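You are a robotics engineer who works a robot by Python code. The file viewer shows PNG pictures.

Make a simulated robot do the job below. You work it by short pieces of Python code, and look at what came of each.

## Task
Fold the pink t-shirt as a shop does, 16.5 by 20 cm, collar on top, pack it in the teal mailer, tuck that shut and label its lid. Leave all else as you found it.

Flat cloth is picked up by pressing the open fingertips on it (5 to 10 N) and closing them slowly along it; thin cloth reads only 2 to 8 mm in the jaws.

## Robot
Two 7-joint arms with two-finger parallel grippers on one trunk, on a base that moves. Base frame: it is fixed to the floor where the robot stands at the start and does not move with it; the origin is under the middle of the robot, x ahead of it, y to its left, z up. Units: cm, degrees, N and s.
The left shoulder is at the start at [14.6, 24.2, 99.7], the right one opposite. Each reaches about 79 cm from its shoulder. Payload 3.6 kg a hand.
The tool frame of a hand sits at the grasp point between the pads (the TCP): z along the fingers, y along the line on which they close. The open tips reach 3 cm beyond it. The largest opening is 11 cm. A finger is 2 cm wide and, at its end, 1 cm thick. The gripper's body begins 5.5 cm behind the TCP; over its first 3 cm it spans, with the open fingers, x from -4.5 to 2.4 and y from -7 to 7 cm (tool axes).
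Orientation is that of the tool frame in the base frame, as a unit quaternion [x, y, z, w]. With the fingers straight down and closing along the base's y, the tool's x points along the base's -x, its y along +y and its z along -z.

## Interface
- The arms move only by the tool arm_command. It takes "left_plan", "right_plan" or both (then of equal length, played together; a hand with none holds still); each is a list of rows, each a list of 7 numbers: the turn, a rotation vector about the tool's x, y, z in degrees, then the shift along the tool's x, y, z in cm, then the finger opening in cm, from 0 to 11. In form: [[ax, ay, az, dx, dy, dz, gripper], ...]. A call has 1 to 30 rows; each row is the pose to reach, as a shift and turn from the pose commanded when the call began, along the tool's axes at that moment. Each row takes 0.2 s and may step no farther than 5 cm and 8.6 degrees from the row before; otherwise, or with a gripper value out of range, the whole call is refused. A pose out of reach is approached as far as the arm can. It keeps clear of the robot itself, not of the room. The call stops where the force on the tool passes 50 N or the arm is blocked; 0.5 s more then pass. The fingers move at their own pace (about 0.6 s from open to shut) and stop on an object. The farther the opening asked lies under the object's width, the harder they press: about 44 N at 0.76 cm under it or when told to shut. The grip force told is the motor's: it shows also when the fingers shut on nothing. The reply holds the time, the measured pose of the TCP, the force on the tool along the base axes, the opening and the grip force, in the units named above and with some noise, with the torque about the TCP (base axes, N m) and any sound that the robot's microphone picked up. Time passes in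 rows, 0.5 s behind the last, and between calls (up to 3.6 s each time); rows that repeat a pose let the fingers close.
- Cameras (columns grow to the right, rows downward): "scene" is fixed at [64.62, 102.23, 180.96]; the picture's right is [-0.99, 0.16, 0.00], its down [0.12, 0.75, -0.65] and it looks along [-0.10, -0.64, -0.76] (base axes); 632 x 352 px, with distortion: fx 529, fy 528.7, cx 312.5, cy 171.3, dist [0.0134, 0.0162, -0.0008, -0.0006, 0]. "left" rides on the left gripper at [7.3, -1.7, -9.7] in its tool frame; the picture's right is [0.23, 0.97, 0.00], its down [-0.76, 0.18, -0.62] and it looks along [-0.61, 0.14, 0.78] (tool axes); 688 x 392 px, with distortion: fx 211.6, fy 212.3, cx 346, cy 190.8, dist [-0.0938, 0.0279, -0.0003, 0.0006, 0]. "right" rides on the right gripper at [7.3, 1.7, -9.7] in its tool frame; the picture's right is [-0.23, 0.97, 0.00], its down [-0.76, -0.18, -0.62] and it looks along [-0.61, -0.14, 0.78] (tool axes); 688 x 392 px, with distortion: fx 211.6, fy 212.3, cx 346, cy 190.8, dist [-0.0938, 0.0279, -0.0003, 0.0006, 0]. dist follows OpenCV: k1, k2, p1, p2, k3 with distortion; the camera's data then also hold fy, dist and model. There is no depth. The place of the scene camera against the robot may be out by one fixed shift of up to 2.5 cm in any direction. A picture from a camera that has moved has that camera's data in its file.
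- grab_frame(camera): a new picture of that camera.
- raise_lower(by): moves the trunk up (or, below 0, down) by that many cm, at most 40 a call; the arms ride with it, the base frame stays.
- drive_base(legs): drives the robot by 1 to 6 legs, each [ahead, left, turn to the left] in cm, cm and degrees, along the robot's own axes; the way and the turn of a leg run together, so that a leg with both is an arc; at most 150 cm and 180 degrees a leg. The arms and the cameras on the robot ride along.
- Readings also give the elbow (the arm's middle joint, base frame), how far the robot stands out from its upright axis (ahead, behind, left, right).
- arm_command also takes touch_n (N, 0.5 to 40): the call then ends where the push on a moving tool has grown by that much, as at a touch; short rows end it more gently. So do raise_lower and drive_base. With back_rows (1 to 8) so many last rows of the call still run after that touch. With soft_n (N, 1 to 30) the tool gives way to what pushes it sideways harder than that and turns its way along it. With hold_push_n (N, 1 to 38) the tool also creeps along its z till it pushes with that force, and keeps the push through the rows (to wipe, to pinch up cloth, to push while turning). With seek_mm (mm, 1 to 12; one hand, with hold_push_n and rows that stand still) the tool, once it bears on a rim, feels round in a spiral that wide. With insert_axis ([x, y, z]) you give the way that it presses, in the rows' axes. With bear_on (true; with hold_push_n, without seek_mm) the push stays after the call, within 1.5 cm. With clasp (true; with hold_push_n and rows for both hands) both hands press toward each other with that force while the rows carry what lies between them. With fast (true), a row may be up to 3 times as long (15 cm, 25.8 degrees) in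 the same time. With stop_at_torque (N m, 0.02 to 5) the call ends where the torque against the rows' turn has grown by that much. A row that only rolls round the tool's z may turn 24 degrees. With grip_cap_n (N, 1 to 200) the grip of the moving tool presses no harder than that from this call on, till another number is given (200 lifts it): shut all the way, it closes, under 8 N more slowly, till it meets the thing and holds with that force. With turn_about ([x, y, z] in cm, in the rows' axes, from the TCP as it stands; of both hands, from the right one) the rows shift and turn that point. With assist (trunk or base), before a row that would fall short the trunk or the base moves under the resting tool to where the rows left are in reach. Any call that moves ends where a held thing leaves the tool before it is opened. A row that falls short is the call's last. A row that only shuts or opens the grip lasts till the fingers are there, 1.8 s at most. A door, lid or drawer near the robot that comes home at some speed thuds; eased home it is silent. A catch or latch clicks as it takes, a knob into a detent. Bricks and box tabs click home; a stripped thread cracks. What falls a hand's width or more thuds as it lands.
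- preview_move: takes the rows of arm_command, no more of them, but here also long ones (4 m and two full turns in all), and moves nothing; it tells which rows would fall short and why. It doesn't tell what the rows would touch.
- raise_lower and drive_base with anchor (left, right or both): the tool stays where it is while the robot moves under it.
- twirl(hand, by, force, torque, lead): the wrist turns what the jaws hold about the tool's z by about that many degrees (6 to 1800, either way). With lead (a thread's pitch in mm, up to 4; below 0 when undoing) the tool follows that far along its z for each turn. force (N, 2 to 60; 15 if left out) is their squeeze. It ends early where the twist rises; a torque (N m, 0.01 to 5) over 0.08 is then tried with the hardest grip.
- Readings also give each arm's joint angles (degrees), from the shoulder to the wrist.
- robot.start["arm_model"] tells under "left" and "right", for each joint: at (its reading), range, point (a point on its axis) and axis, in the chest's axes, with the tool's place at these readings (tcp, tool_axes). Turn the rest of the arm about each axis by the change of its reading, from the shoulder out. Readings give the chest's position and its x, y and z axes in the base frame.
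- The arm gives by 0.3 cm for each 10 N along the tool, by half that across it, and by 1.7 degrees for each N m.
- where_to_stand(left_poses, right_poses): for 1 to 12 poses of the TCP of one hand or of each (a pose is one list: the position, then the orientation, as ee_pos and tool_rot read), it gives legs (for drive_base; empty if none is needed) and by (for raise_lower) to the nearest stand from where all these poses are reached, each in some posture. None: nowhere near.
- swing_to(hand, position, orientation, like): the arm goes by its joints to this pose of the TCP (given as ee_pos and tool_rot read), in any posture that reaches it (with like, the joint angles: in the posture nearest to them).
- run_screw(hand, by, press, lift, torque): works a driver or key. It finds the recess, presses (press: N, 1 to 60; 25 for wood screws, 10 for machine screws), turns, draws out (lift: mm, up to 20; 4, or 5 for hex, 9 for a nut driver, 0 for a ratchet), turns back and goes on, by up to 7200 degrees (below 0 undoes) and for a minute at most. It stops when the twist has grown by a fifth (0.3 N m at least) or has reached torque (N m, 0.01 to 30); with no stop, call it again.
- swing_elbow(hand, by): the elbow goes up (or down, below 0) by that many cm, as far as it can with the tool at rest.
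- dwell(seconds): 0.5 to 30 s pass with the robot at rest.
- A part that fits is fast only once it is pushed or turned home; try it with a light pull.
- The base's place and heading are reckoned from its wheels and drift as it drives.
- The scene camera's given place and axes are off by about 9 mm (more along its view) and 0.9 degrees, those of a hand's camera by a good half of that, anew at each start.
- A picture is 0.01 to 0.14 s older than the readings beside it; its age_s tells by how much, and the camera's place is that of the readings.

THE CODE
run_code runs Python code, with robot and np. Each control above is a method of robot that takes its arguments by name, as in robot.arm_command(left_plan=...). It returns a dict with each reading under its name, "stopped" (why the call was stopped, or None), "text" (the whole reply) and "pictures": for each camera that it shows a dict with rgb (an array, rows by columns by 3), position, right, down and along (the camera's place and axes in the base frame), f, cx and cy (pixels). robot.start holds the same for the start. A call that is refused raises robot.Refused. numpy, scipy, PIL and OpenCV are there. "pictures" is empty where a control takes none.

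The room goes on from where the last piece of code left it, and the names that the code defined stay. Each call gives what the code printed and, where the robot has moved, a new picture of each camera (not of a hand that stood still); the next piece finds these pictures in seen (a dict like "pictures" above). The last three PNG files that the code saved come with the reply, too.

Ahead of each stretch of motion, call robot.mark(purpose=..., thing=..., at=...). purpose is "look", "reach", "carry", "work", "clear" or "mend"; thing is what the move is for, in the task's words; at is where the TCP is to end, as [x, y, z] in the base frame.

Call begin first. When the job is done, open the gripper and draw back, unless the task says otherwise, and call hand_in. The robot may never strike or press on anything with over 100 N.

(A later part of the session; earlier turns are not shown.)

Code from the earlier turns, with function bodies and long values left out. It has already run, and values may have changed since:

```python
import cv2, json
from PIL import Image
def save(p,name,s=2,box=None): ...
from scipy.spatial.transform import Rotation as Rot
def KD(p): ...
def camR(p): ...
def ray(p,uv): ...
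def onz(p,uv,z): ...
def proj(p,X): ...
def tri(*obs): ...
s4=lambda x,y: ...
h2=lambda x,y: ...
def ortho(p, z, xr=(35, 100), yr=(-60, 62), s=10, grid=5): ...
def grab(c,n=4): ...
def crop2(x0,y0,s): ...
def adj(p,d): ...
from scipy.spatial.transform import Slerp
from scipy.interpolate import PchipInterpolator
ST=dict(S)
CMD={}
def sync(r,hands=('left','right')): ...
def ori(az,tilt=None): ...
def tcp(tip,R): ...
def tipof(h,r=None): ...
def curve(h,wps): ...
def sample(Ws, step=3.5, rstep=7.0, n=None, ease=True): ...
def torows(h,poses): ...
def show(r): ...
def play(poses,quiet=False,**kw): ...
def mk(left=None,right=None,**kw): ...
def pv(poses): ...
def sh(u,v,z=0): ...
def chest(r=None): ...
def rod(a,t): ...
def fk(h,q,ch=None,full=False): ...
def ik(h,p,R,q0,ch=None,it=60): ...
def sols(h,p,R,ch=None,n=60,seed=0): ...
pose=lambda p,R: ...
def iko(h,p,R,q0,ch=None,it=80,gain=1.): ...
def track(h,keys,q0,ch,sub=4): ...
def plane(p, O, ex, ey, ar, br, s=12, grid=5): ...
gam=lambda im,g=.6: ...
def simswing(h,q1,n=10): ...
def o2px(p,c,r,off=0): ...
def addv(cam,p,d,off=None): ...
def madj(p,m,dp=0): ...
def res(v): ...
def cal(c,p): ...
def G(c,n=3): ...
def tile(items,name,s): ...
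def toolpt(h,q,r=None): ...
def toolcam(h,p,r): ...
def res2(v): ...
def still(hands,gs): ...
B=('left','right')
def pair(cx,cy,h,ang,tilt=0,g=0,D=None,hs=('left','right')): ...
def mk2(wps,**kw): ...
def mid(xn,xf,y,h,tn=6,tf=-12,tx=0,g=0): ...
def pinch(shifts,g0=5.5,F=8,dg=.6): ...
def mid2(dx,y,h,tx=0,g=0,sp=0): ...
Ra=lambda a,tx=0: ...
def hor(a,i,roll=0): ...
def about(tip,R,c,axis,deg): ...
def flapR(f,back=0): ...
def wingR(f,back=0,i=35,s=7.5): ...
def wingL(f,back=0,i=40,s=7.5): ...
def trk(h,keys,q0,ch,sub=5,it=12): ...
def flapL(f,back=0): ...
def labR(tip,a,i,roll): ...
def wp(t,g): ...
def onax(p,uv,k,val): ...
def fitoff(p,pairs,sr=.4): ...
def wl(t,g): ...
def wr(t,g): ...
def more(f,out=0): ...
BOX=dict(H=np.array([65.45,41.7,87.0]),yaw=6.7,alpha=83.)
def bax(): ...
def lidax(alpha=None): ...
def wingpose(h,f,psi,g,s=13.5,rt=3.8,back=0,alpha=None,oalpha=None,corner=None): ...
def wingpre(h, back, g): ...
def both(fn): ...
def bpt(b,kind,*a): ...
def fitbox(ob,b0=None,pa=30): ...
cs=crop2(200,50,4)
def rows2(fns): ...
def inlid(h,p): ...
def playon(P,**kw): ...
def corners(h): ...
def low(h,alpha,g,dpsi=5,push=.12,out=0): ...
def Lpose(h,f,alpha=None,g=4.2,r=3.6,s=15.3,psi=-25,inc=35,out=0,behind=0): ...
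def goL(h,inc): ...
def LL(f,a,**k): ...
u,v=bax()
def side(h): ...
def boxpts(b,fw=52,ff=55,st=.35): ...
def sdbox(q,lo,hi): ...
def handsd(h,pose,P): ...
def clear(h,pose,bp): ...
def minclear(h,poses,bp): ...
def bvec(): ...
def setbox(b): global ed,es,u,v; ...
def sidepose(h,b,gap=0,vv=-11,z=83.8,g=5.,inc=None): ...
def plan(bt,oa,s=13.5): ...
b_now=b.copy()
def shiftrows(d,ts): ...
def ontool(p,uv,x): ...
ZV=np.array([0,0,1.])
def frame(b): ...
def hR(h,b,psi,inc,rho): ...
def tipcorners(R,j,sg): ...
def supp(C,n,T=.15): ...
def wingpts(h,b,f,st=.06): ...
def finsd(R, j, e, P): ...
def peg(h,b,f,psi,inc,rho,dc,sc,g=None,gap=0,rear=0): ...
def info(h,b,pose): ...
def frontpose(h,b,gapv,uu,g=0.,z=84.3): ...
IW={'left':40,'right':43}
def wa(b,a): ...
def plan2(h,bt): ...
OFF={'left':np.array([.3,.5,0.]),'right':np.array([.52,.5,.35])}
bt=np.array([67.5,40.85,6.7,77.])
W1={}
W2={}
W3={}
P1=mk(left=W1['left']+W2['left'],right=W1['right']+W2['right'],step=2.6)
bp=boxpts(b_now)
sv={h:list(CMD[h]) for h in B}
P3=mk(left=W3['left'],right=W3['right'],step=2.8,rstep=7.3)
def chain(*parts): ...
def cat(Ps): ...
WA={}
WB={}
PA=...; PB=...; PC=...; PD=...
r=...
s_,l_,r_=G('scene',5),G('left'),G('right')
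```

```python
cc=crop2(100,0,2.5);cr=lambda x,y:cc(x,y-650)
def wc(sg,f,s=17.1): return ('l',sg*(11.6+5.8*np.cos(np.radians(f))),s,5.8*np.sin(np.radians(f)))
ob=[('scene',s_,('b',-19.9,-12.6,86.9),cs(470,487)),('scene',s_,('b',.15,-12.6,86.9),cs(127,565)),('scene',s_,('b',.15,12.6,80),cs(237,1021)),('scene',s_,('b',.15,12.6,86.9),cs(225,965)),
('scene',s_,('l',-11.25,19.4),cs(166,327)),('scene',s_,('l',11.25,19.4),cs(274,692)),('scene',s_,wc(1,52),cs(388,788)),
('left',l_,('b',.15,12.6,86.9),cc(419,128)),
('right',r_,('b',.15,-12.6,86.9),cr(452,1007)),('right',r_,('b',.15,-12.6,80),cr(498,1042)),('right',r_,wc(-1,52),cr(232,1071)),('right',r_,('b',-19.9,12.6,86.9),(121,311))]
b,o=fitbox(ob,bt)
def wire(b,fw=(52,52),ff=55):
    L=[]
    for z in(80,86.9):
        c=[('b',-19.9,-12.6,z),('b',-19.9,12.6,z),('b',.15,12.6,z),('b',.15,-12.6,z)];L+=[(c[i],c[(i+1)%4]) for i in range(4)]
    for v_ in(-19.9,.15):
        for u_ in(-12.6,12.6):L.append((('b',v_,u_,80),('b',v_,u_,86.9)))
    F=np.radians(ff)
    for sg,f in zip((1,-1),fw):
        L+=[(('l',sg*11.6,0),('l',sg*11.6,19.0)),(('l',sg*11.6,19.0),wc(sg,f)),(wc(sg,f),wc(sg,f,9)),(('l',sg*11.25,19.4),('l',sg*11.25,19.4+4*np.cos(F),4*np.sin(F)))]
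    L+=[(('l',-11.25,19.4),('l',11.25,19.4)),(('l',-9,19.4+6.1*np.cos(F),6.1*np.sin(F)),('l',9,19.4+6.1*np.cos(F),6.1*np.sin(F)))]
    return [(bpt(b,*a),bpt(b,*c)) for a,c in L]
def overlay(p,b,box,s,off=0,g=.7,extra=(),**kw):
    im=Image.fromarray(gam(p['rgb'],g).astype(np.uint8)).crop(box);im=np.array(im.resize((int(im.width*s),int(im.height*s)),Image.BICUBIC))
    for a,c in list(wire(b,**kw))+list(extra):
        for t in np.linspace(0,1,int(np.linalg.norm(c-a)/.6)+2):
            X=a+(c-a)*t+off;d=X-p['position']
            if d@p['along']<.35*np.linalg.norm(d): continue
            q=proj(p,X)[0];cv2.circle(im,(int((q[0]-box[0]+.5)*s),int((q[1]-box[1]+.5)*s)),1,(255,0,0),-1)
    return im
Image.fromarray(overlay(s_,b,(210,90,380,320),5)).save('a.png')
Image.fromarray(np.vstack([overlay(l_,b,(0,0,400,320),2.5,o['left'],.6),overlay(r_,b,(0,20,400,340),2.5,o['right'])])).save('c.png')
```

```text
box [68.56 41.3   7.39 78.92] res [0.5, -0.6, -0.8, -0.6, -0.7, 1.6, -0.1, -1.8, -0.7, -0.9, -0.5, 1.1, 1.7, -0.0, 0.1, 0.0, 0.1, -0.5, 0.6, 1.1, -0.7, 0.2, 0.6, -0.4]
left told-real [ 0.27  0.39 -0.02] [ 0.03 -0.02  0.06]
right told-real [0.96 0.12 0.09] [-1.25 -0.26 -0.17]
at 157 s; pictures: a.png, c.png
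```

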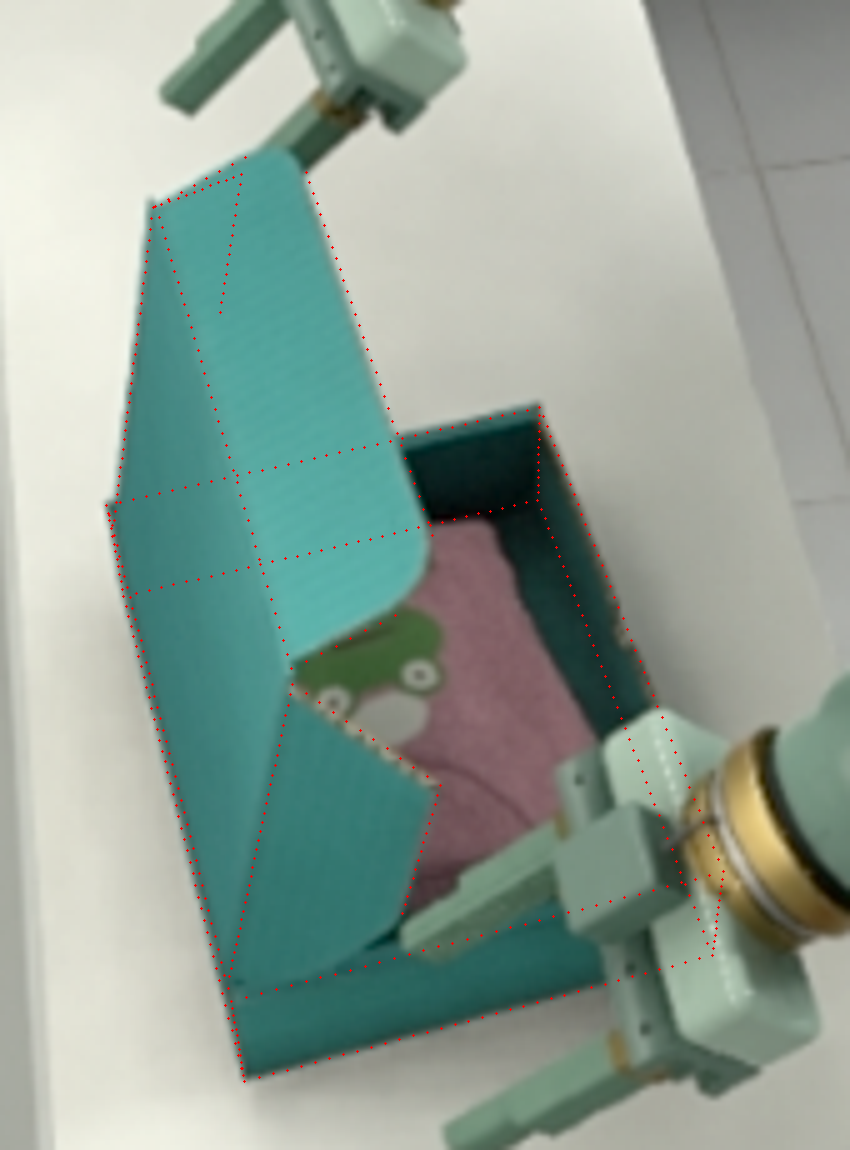

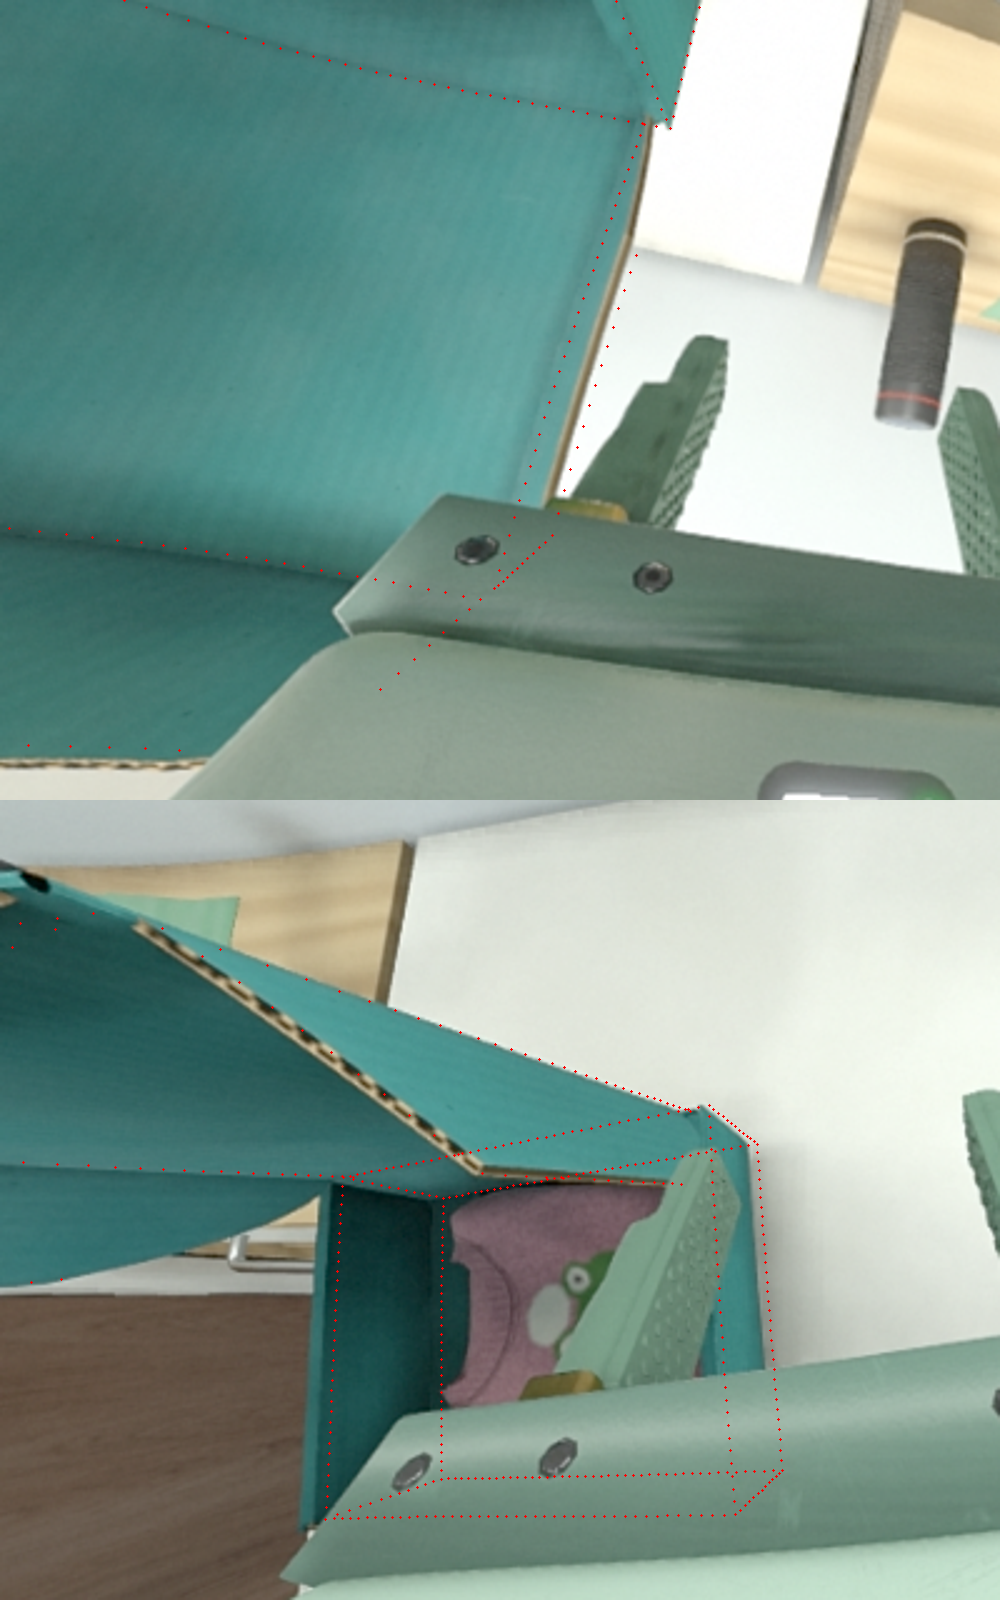

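```python
b=np.array([68.56,41.3,7.39,78.5]);setbox(b);b_now=b.copy()
OFA={'left':np.array([.3,.15,0.]),'right':np.array([.8,.3,.2])};OFB={'left':np.array([.3,.4,0.]),'right':np.array([.6,.48,.3])}
def pegO(h,bb,f,psi,*a,**k):
    t=np.clip(psi/86,0,1);OFF[h]=OFA[h]*t+OFB[h]*(1-t);return list(peg(h,bb,f,psi,IW[h],*a,**k))
dcf=lambda f:5.8*np.sin(np.radians(f))-2.55
P={}
for h in B:
    P[h]=[pegO(h,b,52,86,0,2.3,12.3,6.5,gap=1.5),pegO(h,b,52,86,0,2.0,12.3,7.,gap=.4)]+[pegO(h,b,f,86,0,dcf(f),12.3,7.) for f in(59,68,77,85)]
    P[h]+=[pegO(h,b,f,psi,rho,3.3,12.3,7.) for f,psi,rho in((90,82,0),(91.5,75,0),(92,67,0),(92,59,1),(92,54,1.5))]
    print(h,np.round(P[h][0][0]-CMD[h][0],2),[round(float(np.linalg.norm(a[0]-c[0])),2) for a,c in zip(P[h][1:],P[h][:-1])])
r=pv(P)
if 'short' not in r['text']:
    robot.mark(purpose='work',thing='teal mailer lid wings',at=P['left'][-1][0].round(1).tolist())
    r=playon(P);print(r['left_torque'],r['right_torque'])
    s_,l_,r_=G('scene',5),G('left'),G('right')
    Image.fromarray(overlay(s_,b,(210,90,380,320),5,fw=(92,92))).save('a.png')
    Image.fromarray(np.vstack([overlay(l_,b,(50,0,450,280),2.5,OFF['left'],.6,fw=(92,92)),overlay(r_,b,(50,0,450,280),2.5,OFF['right'],fw=(92,92))])).save('c.png')
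```

```text
left [ 0.92 -0.79  0.06] [0.92, 1.07, 0.91, 0.91, 0.81, 0.49, 0.57, 0.7, 0.75, 0.46]
right [ 1.53  0.97 -0.09] [0.92, 1.07, 0.91, 0.91, 0.81, 0.5, 0.56, 0.67, 0.73, 0.45]
11 rows: every row is in reach
Traceback (most recent call last):
  File "code88", line 14, in <module>
    r=playon(P);print(r['left_torque'],r['right_torque'])
  File "code65", line 8, in playon
    r=play(P,quiet=True,**kw)
  File "code6", line 50, in play
    r=robot.arm_command(**{h+'_plan':torows(h,P) for h,P in ch.items()},**kw);ST.update(r)
Refused: row 10 steps farther than a row can; nothing moved
at 157 s; pictures: scene
```

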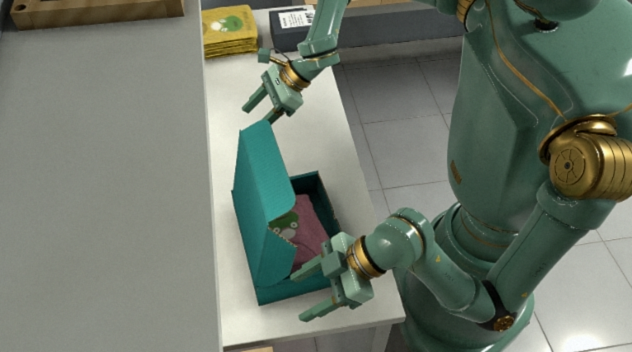

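```python
for h in B:
    P[h]=P[h][:6]+[pegO(h,b,f,psi,rho,3.3,12.3,7.) for f,psi,rho in((90,82,0),(91.5,75,0),(92,67.5,0),(92,60,.5),(92,55,1))]
robot.mark(purpose='work',thing='teal mailer lid wings',at=P['left'][-1][0].round(1).tolist())
r=playon(P);print(r['left_torque'],r['right_torque'])
s_,l_,r_=G('scene',5),G('left'),G('right')
Image.fromarray(overlay(s_,b,(210,90,380,320),5,fw=(92,92))).save('a.png')
Image.fromarray(np.vstack([overlay(l_,b,(50,0,450,280),2.5,OFF['left'],.6,fw=(92,92)),overlay(r_,b,(50,0,450,280),2.5,OFF['right'],fw=(92,92))])).save('c.png')
```

```text
t 159.8 stopped None
left tcp [61.18, 57.33, 99.68] tip [63.21 56.26 97.75] F [0.0, 2.0, 0.1] open 6.97 0.0 j [32.7, 21.2, -2.5, 116.1, 72.4, -105.6, 24.9] elb [27.1, 68.8, 92.7]
right tcp [65.72, 24.54, 100.07] tip [67.36 26.01 98.03] F [0.5, -2.4, -1.0] open 6.97 0.0 j [95.2, 39.4, -94.7, 99.1, -126.7, 46.2, 16.1] elb [38.5, -8.19, 116.4]
[0.01, -0.02, 0.06] [-0.05, -0.03, 0.05]
at 160 s; pictures: scene, right, left, a.png, c.png
```

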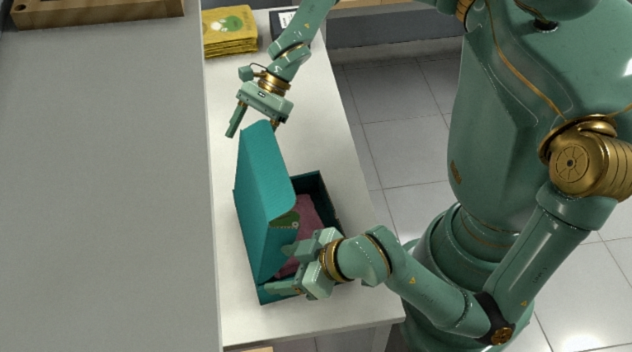

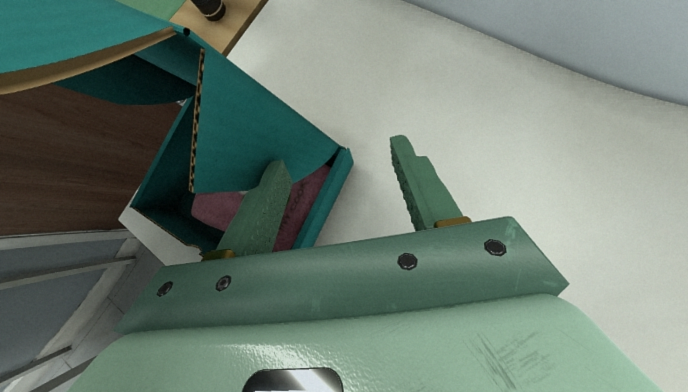

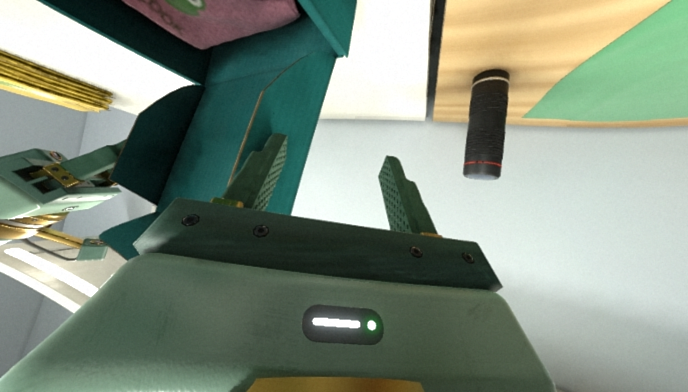

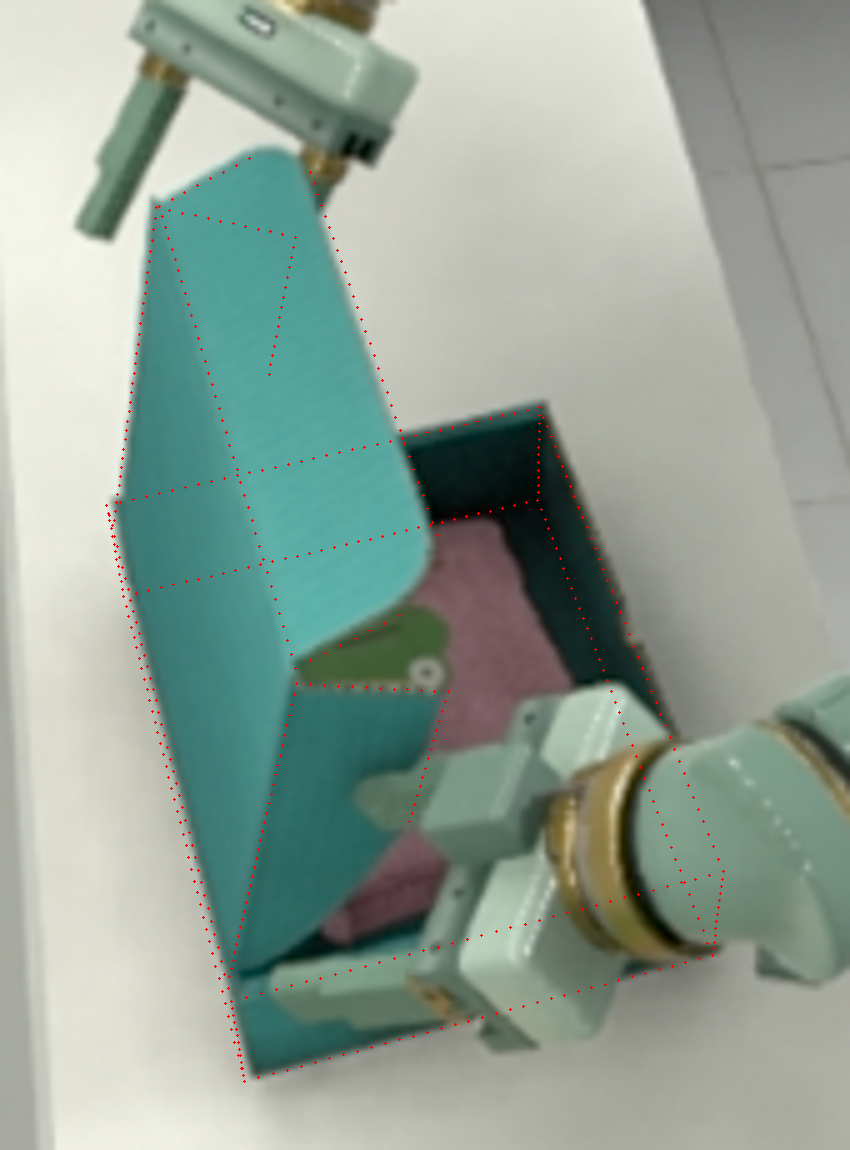

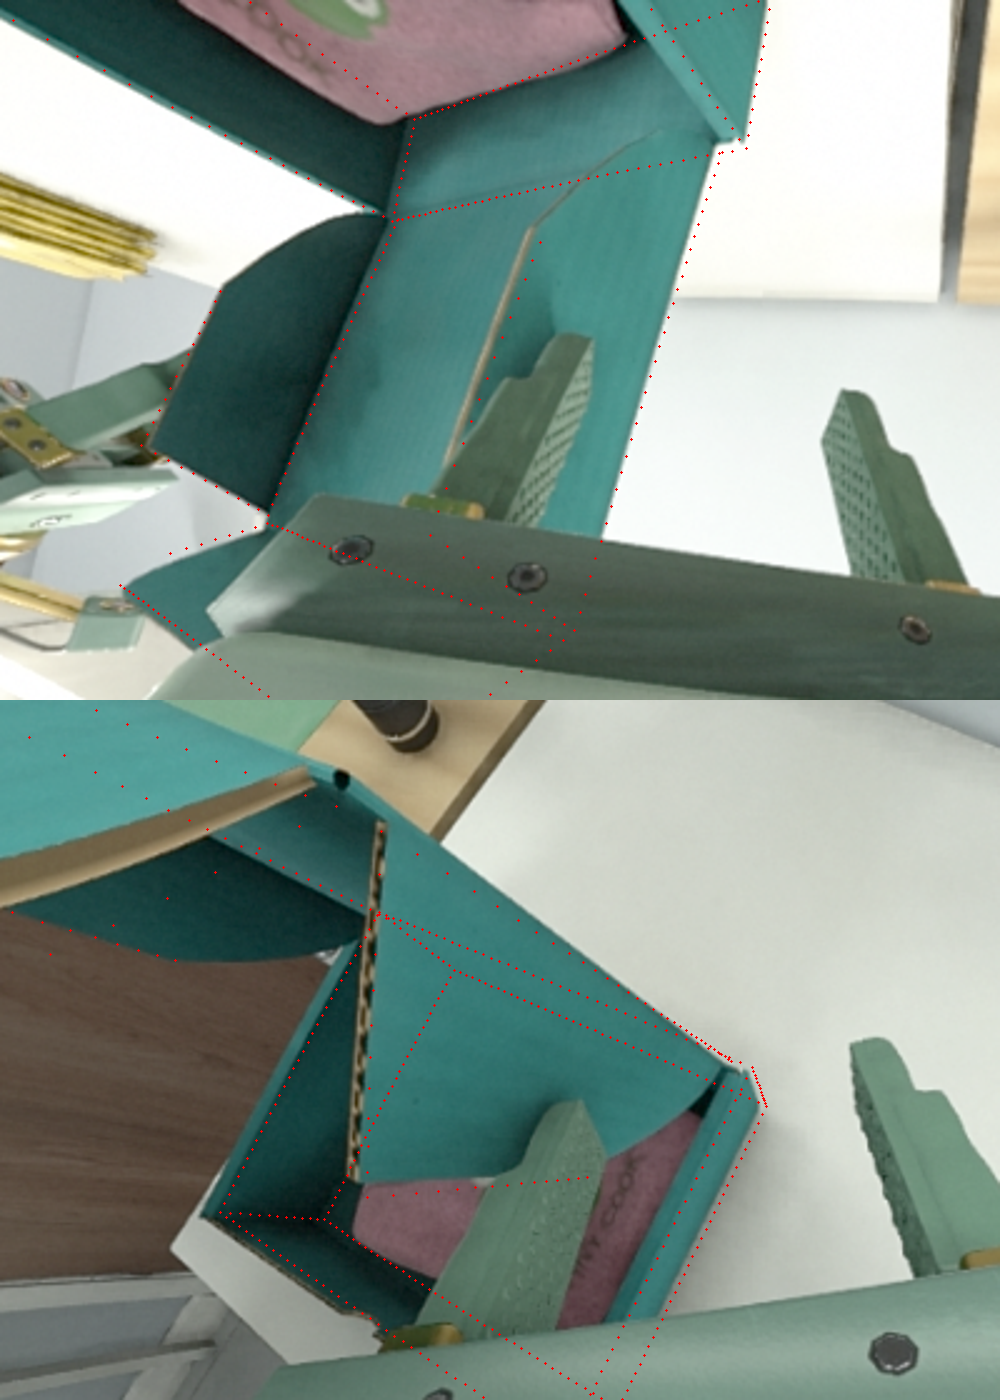

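```python
b=np.array([68.35,41.2,7.3,79.]);setbox(b);b_now=b.copy()
def rowsby(keys,fn,rmax=7.3,pmax=1.6,ease=True):
    """keys: rows of parameters; fn(h,*params)->pose; rows spaced by turn and shift"""
    K=np.array(keys,float);T=np.arange(len(K));I=PchipInterpolator(T,K);tt=np.linspace(0,T[-1],4*T[-1]+1)
    Ps={h:[fn(h,*I(t)) for t in tt] for h in B}
    c=np.r_[0,np.cumsum([max(max(np.degrees((Ps[h][i][1].inv()*Ps[h][i+1][1]).magnitude())/rmax,np.linalg.norm(Ps[h][i][0]-Ps[h][i+1][0])/pmax) for h in B)+1e-6 for i in range(len(tt)-1)])]
    n=int(np.ceil(c[-1]))+(1 if ease else 0);w=np.ones(n)
    if ease: w[0]=w[-1]=.55
    s=np.cumsum(w)/w.sum()*c[-1]
    return {h:[fn(h,*I(t)) for t in np.interp(s,c,tt)] for h in B}
gfin={h:pegO(h,b,101,0,57,3.4,12.3,rear=.25)[2] for h in B};print(gfin)
keys=[(92,55,1,3.3,0),(92,40,5,3.3,0),(92,24,13,3.3,0),(92,8,28,3.4,0),(92.5,0,44,3.4,.25),(101,0,57,3.4,1)]
P=rowsby(keys,lambda h,f,psi,rho,dc,k:pegO(h,b,f,max(psi,0),rho,dc,12.3,7+(gfin[h]-7)*k))
for h in B:
    print(h,[ (info(h,b,p)[3][:2],round(p[2],1)) for p in P[h][5:]]);print(minclear(h,P[h],boxpts(b,92)))
r=pv(P)
if 'short' not in r['text']:
    robot.mark(purpose='work',thing='teal mailer lid wings',at=P['left'][-1][0].round(1).tolist())
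    r=playon(P);print(r['left_torque'],r['right_torque'])
    s_,l_,r_=G('scene',5),G('left'),G('right')
    Image.fromarray(overlay(s_,b,(210,90,380,320),5,fw=(101,101))).save('a.png')
    Image.fromarray(np.vstack([overlay(l_,b,(130,0,530,280),2.5,OFF['left'],.6,fw=(101,101)),overlay(r_,b,(130,0,530,280),2.5,OFF['right'],fw=(101,101))])).save('c.png')
```

```text
{'left': 5.8014223119530515, 'right': 5.842844725483385}
left [([-3.5, -3.4], 7.0), ([-2.7, -3.8], 7.0), ([-1.6, -4.0], 7.0), ([0.2, -3.9], 7.0), ([0.9, -3.7], 7.0), ([1.6, -3.5], 7.0), ([2.2, -3.0], 6.9), ([2.7, -2.5], 6.8), ([3.1, -1.9], 6.6), ([3.4, -1.0], 6.2), ([3.6, -0.4], 5.8)]
{'lid': [0.4, 3.3, 10.1], 'flap': [1.2, 2.5, 10.6], 'wing': [-0.2, 3.5, 10.1], 'body': [10.0, 14.6, 14.9]}
right [([-3.7, -3.5], 7.0), ([-2.8, -3.8], 7.0), ([-1.7, -4.0], 7.0), ([0.2, -3.9], 7.0), ([1.0, -3.7], 7.0), ([1.7, -3.5], 7.0), ([2.4, -3.0], 6.9), ([2.9, -2.5], 6.8), ([3.3, -1.8], 6.6), ([3.7, -1.0], 6.2), ([3.9, -0.4], 5.8)]
{'lid': [0.4, 3.0, 6.0], 'flap': [1.1, 3.1, 3.8], 'wing': [-0.2, 3.3, 6.4], 'body': [10.0, 13.7, 23.4]}
16 rows: every row is in reach
t 163.5 stopped None
left tcp [63.75, 53.14, 102.01] tip [ 64.06  50.86 100.09] F [-0.8, 1.9, -0.5] open 5.86 0.8 j [56.3, 20.0, -7.7, 77.9, 120.9, -130.0, -67.6] elb [36.31, 67.99, 100.48]
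right tcp [67.03, 29.63, 102.38] tip [ 66.77  31.83 100.35] F [1.1, -3.0, -0.6] open 5.84 0.4 j [93.3, 18.4, -84.6, 52.0, -76.1, 83.7, -153.0] elb [43.0, 2.31, 115.71]
[0.08, 0.04, -0.02] [0.01, 0.0, 0.16]
at 163 s; pictures: scene, right, left, a.png, c.png
```

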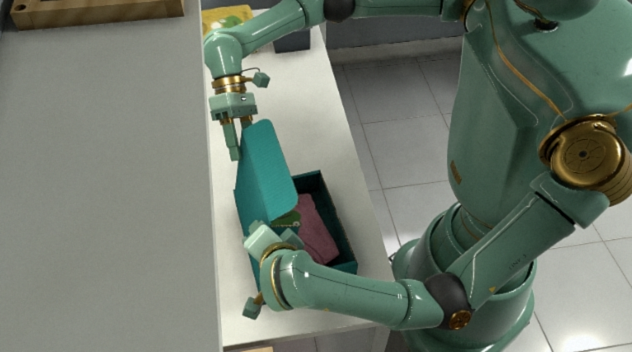

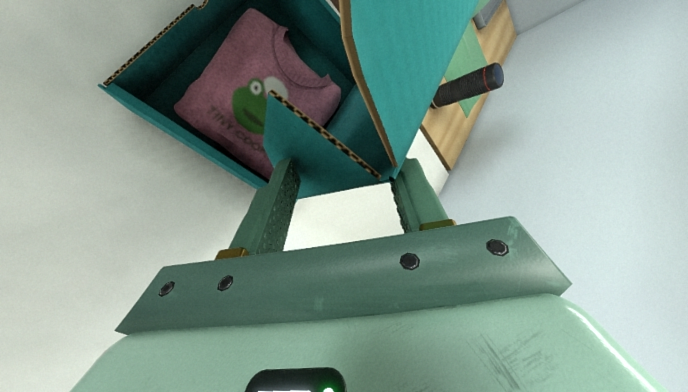

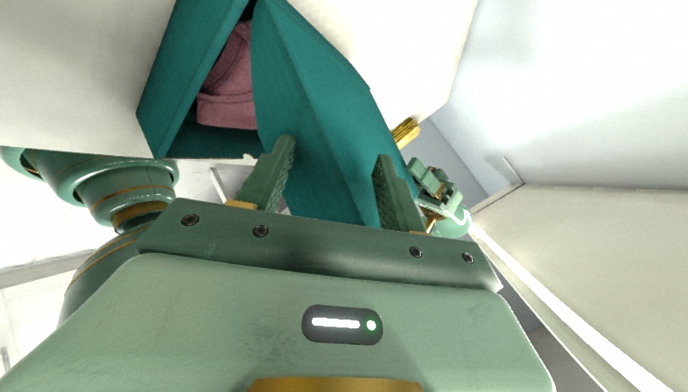

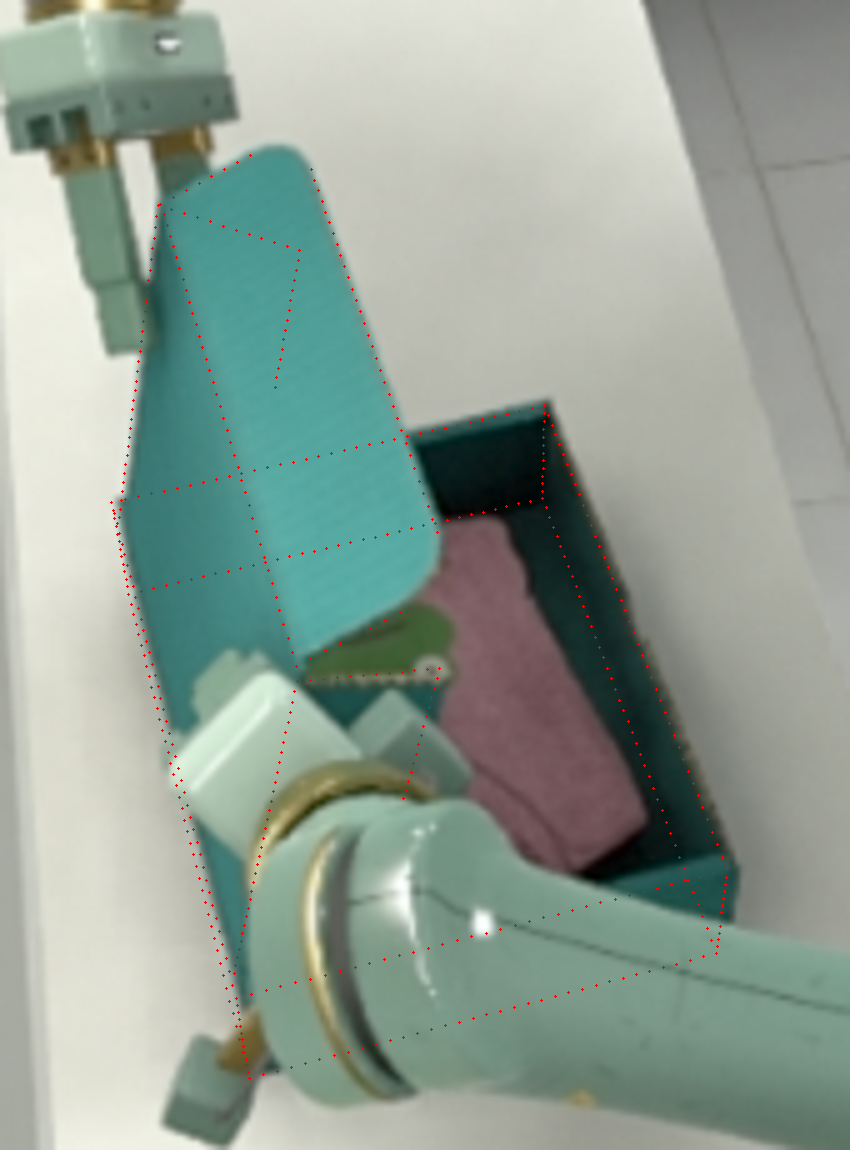

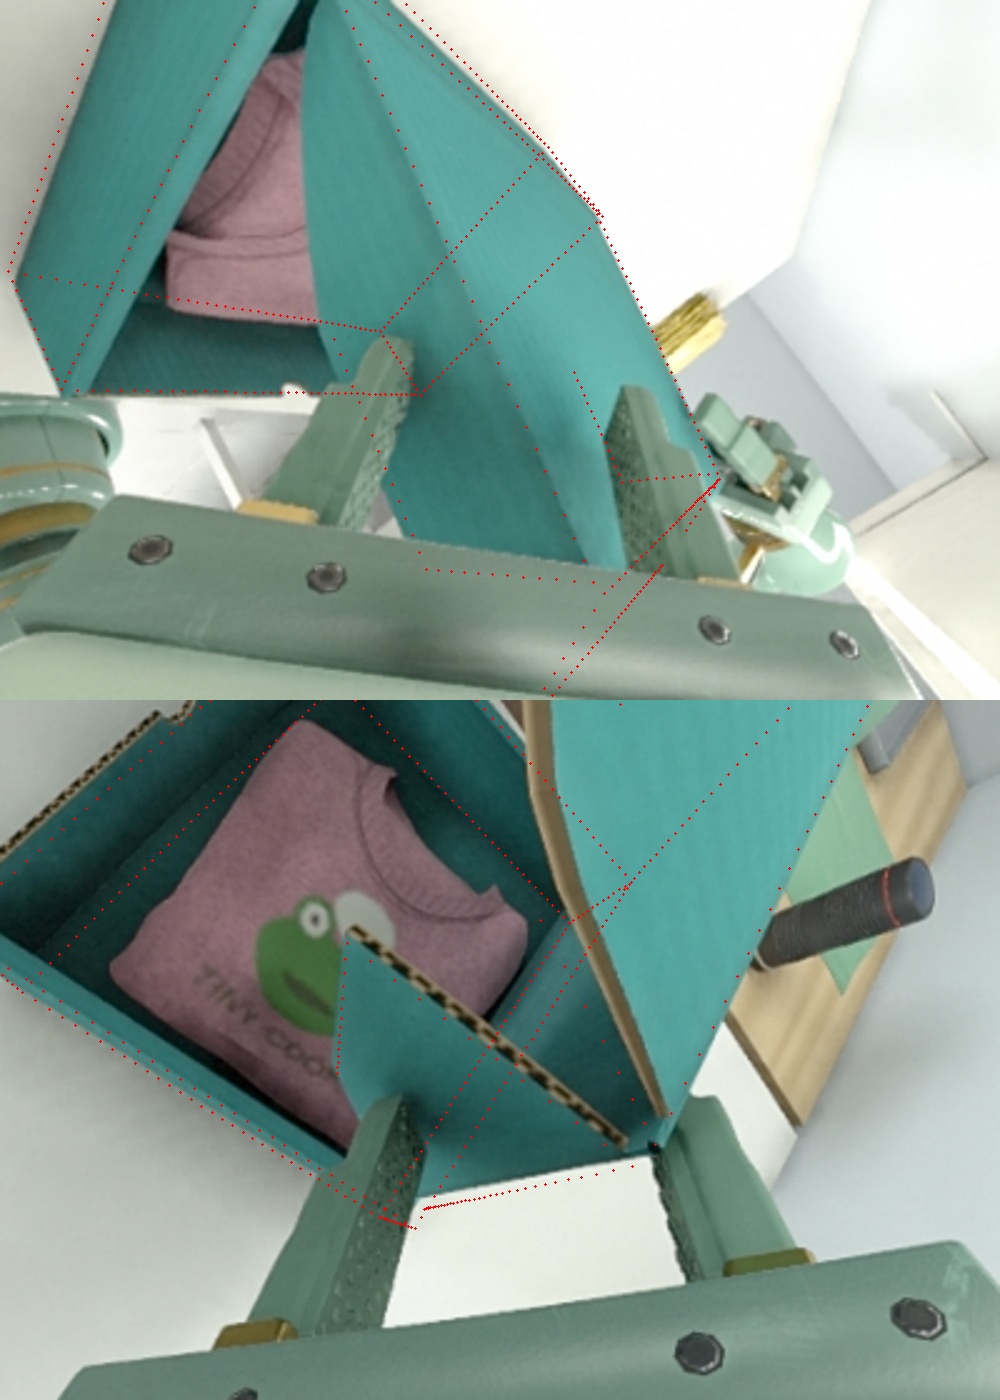

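```python
b=np.array([68.15,41.1,7.5,79.]);setbox(b);b_now=b.copy()
def low(h,al,f,rho,s,dc=3.3,rear=0): return pegO(h,wa(b,al),f,0,rho,dc,s,rear=rear)
P3={h:[low(h,79,109,59,12.3,rear=.1),low(h,79,117,61,12.3)] for h in B}
P4=rowsby([(79,117,61,12.3),(67,118,71,12.3),(55,117,79,12.6)],low,pmax=1.2)
r=pv(cat([P3,P4]))
if 'short' not in r['text']:
    robot.mark(purpose='work',thing='teal mailer lid',at=P4['left'][-1][0].round(1).tolist())
    r=playon(P3,touch_n=8)
    if not r['stopped']: r=playon(P4);print(r['left_torque'],r['right_torque'])
    s_,l_,r_=G('scene',5),G('left'),G('right');bb=wa(b,55)
    Image.fromarray(overlay(s_,bb,(210,90,380,320),5,fw=(117,117))).save('a.png')
    Image.fromarray(np.vstack([overlay(l_,bb,(130,0,530,280),2.5,OFF['left'],.6,fw=(117,117)),overlay(r_,bb,(130,0,530,280),2.5,OFF['right'],fw=(117,117))])).save('c.png')
```

```text
8 rows: every row is in reach
t 164.5 stopped None
left tcp [63.61, 52.1, 102.14] tip [ 63.91  49.83 100.2 ] F [-0.5, 6.0, -1.8] open 5.88 2.0 j [56.1, 17.9, -6.7, 79.0, 119.8, -132.0, -69.3] elb [36.5, 67.0, 100.23]
right tcp [66.68, 30.36, 102.5] tip [ 66.42  32.54 100.46] F [1.0, -6.8, -0.1] open 5.88 1.7 j [93.3, 18.3, -84.4, 53.6, -76.7, 82.6, -155.0] elb [43.0, 2.31, 115.71]
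t 166.1 stopped None
left tcp [58.26, 50.92, 99.8] tip [58.57 48.65 97.86] F [-1.0, 4.9, 0.1] open 6.55 1.6 j [44.7, 18.1, -4.2, 95.2, 121.0, -132.8, -80.8] elb [32.4, 67.2, 95.91]
right tcp [61.26, 30.25, 100.31] tip [61.01 32.44 98.27] F [1.8, -5.0, 0.7] open 6.57 2.5 j [88.8, 28.1, -83.0, 75.7, -79.7, 72.4, -159.3] elb [41.08, -2.81, 113.6]
[0.28, 0.09, 0.04] [-0.14, 0.05, -0.04]
at 166 s; pictures: scene, right, left, a.png, c.png
```

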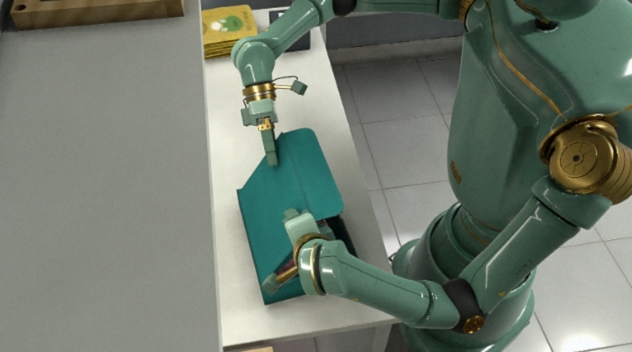

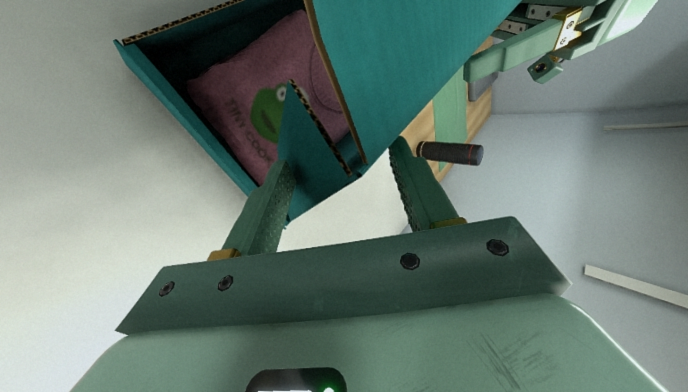

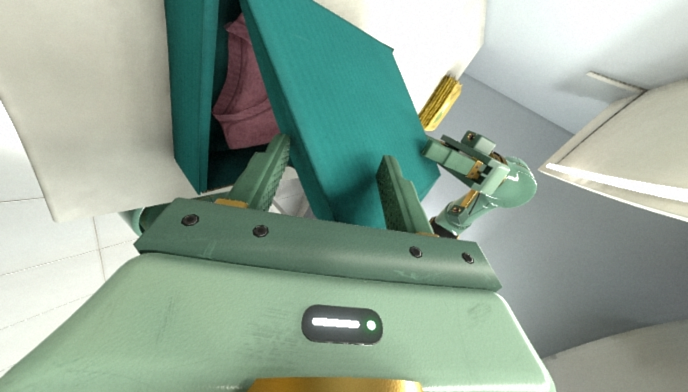

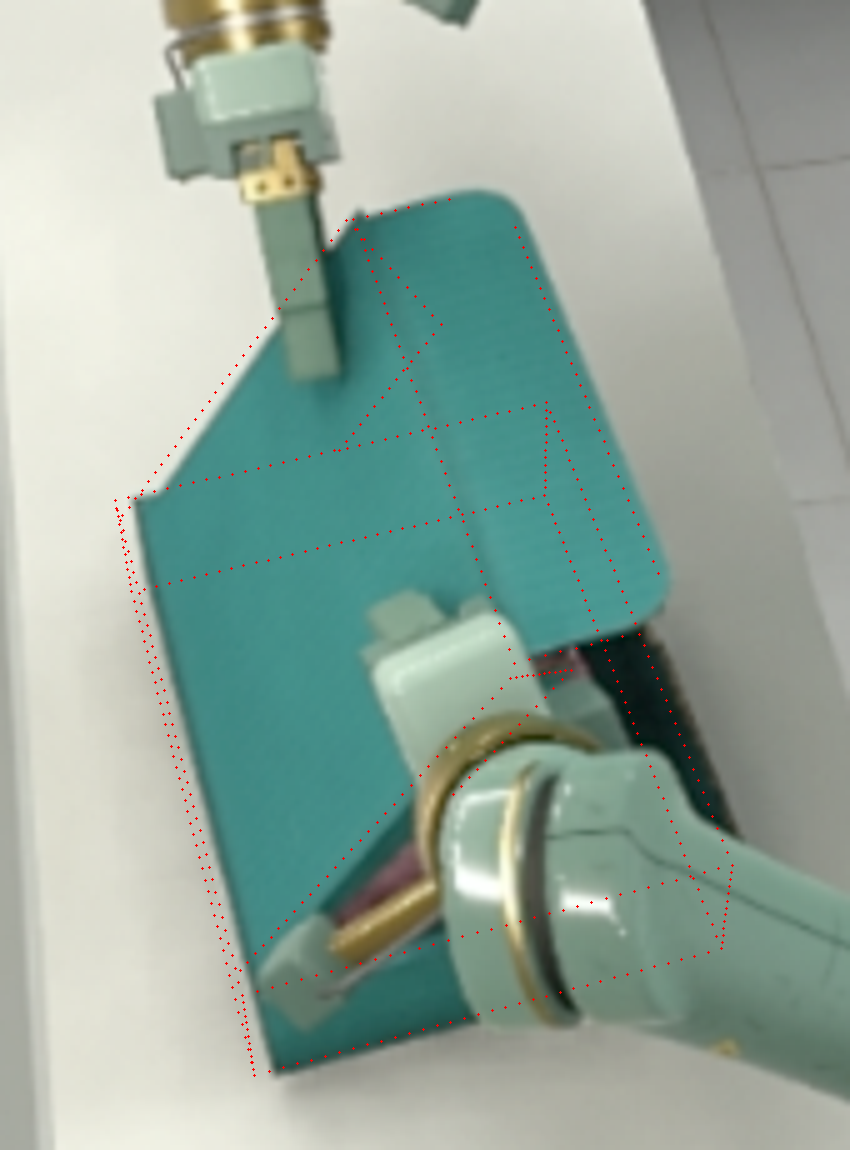

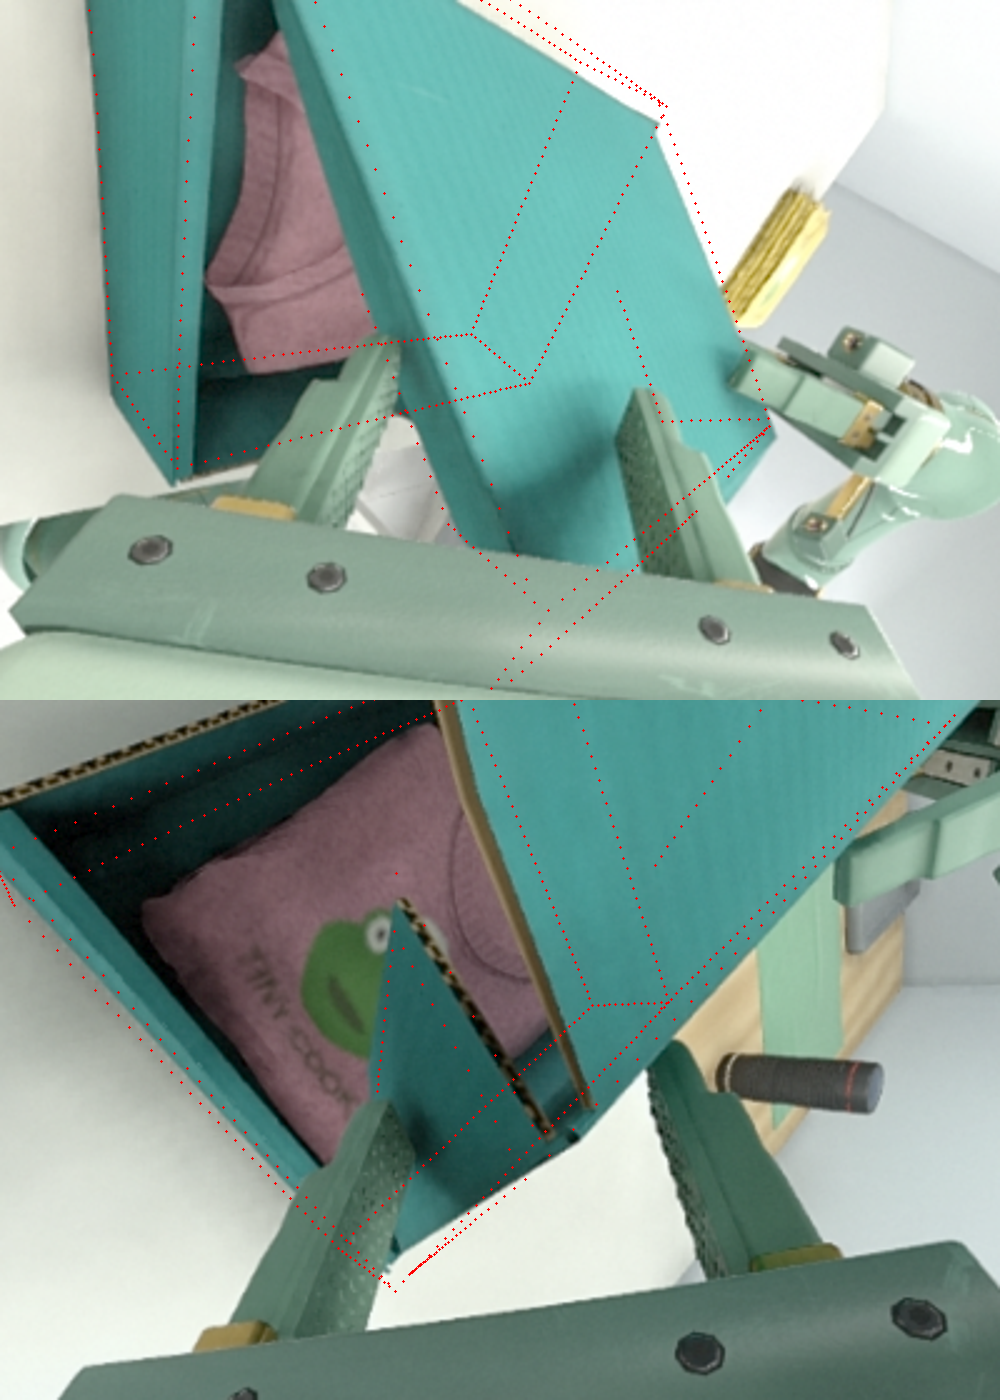

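```python
b=np.array([67.25,41.0,7.5,56.5]);setbox(b);b_now=b.copy()
P4=rowsby([(56,116,79,12.2),(46,106,80,13.4),(37,96,80,14.8),(28,87,80,15.3)],low,pmax=1.3)
for h in B: print(np.round(P4[h][0][0]-CMD[h][0],2),[round(p[2],1) for p in P4[h]])
r=pv(P4)
if 'short' not in r['text']:
    robot.mark(purpose='work',thing='teal mailer lid',at=P4['left'][-1][0].round(1).tolist())
    r=playon(P4);print(r['left_torque'],r['right_torque'])
    s_,l_,r_=G('scene',5),G('left'),G('right');bb=wa(b,28)
    Image.fromarray(overlay(s_,bb,(210,110,400,320),5,fw=(90,90))).save('a.png')
    Image.fromarray(np.vstack([overlay(l_,bb,(130,0,530,280),2.5,OFF['left'],.6,fw=(90,90)),overlay(r_,bb,(130,0,530,280),2.5,OFF['right'],fw=(90,90))])).save('c.png')
```

```text
[-1.07  0.05 -0.38] [6.4, 6.0, 5.7, 5.4, 5.2, 5.0, 4.9, 4.8]
[-1.03 -0.29 -0.38] [6.6, 6.2, 5.9, 5.7, 5.4, 5.2, 5.1, 5.0]
8 rows: every row is in reach
t 168.1 stopped None
left tcp [51.73, 51.94, 94.96] tip [52.04 49.66 93.03] F [-0.3, 0.5, -0.7] open 4.87 0.3 j [28.7, 18.2, 1.8, 108.9, 121.0, -133.3, -83.2] elb [25.5, 67.49, 91.41]
right tcp [55.24, 27.56, 95.44] tip [54.99 29.75 93.4 ] F [1.1, -1.3, 0.8] open 5.0 0.8 j [83.1, 38.9, -85.7, 93.2, -81.1, 62.2, -154.0] elb [37.78, -8.0, 111.4]
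[0.02, 0.02, 0.04] [0.1, 0.01, 0.08]
at 168 s; pictures: scene, right, left, a.png, c.png
```

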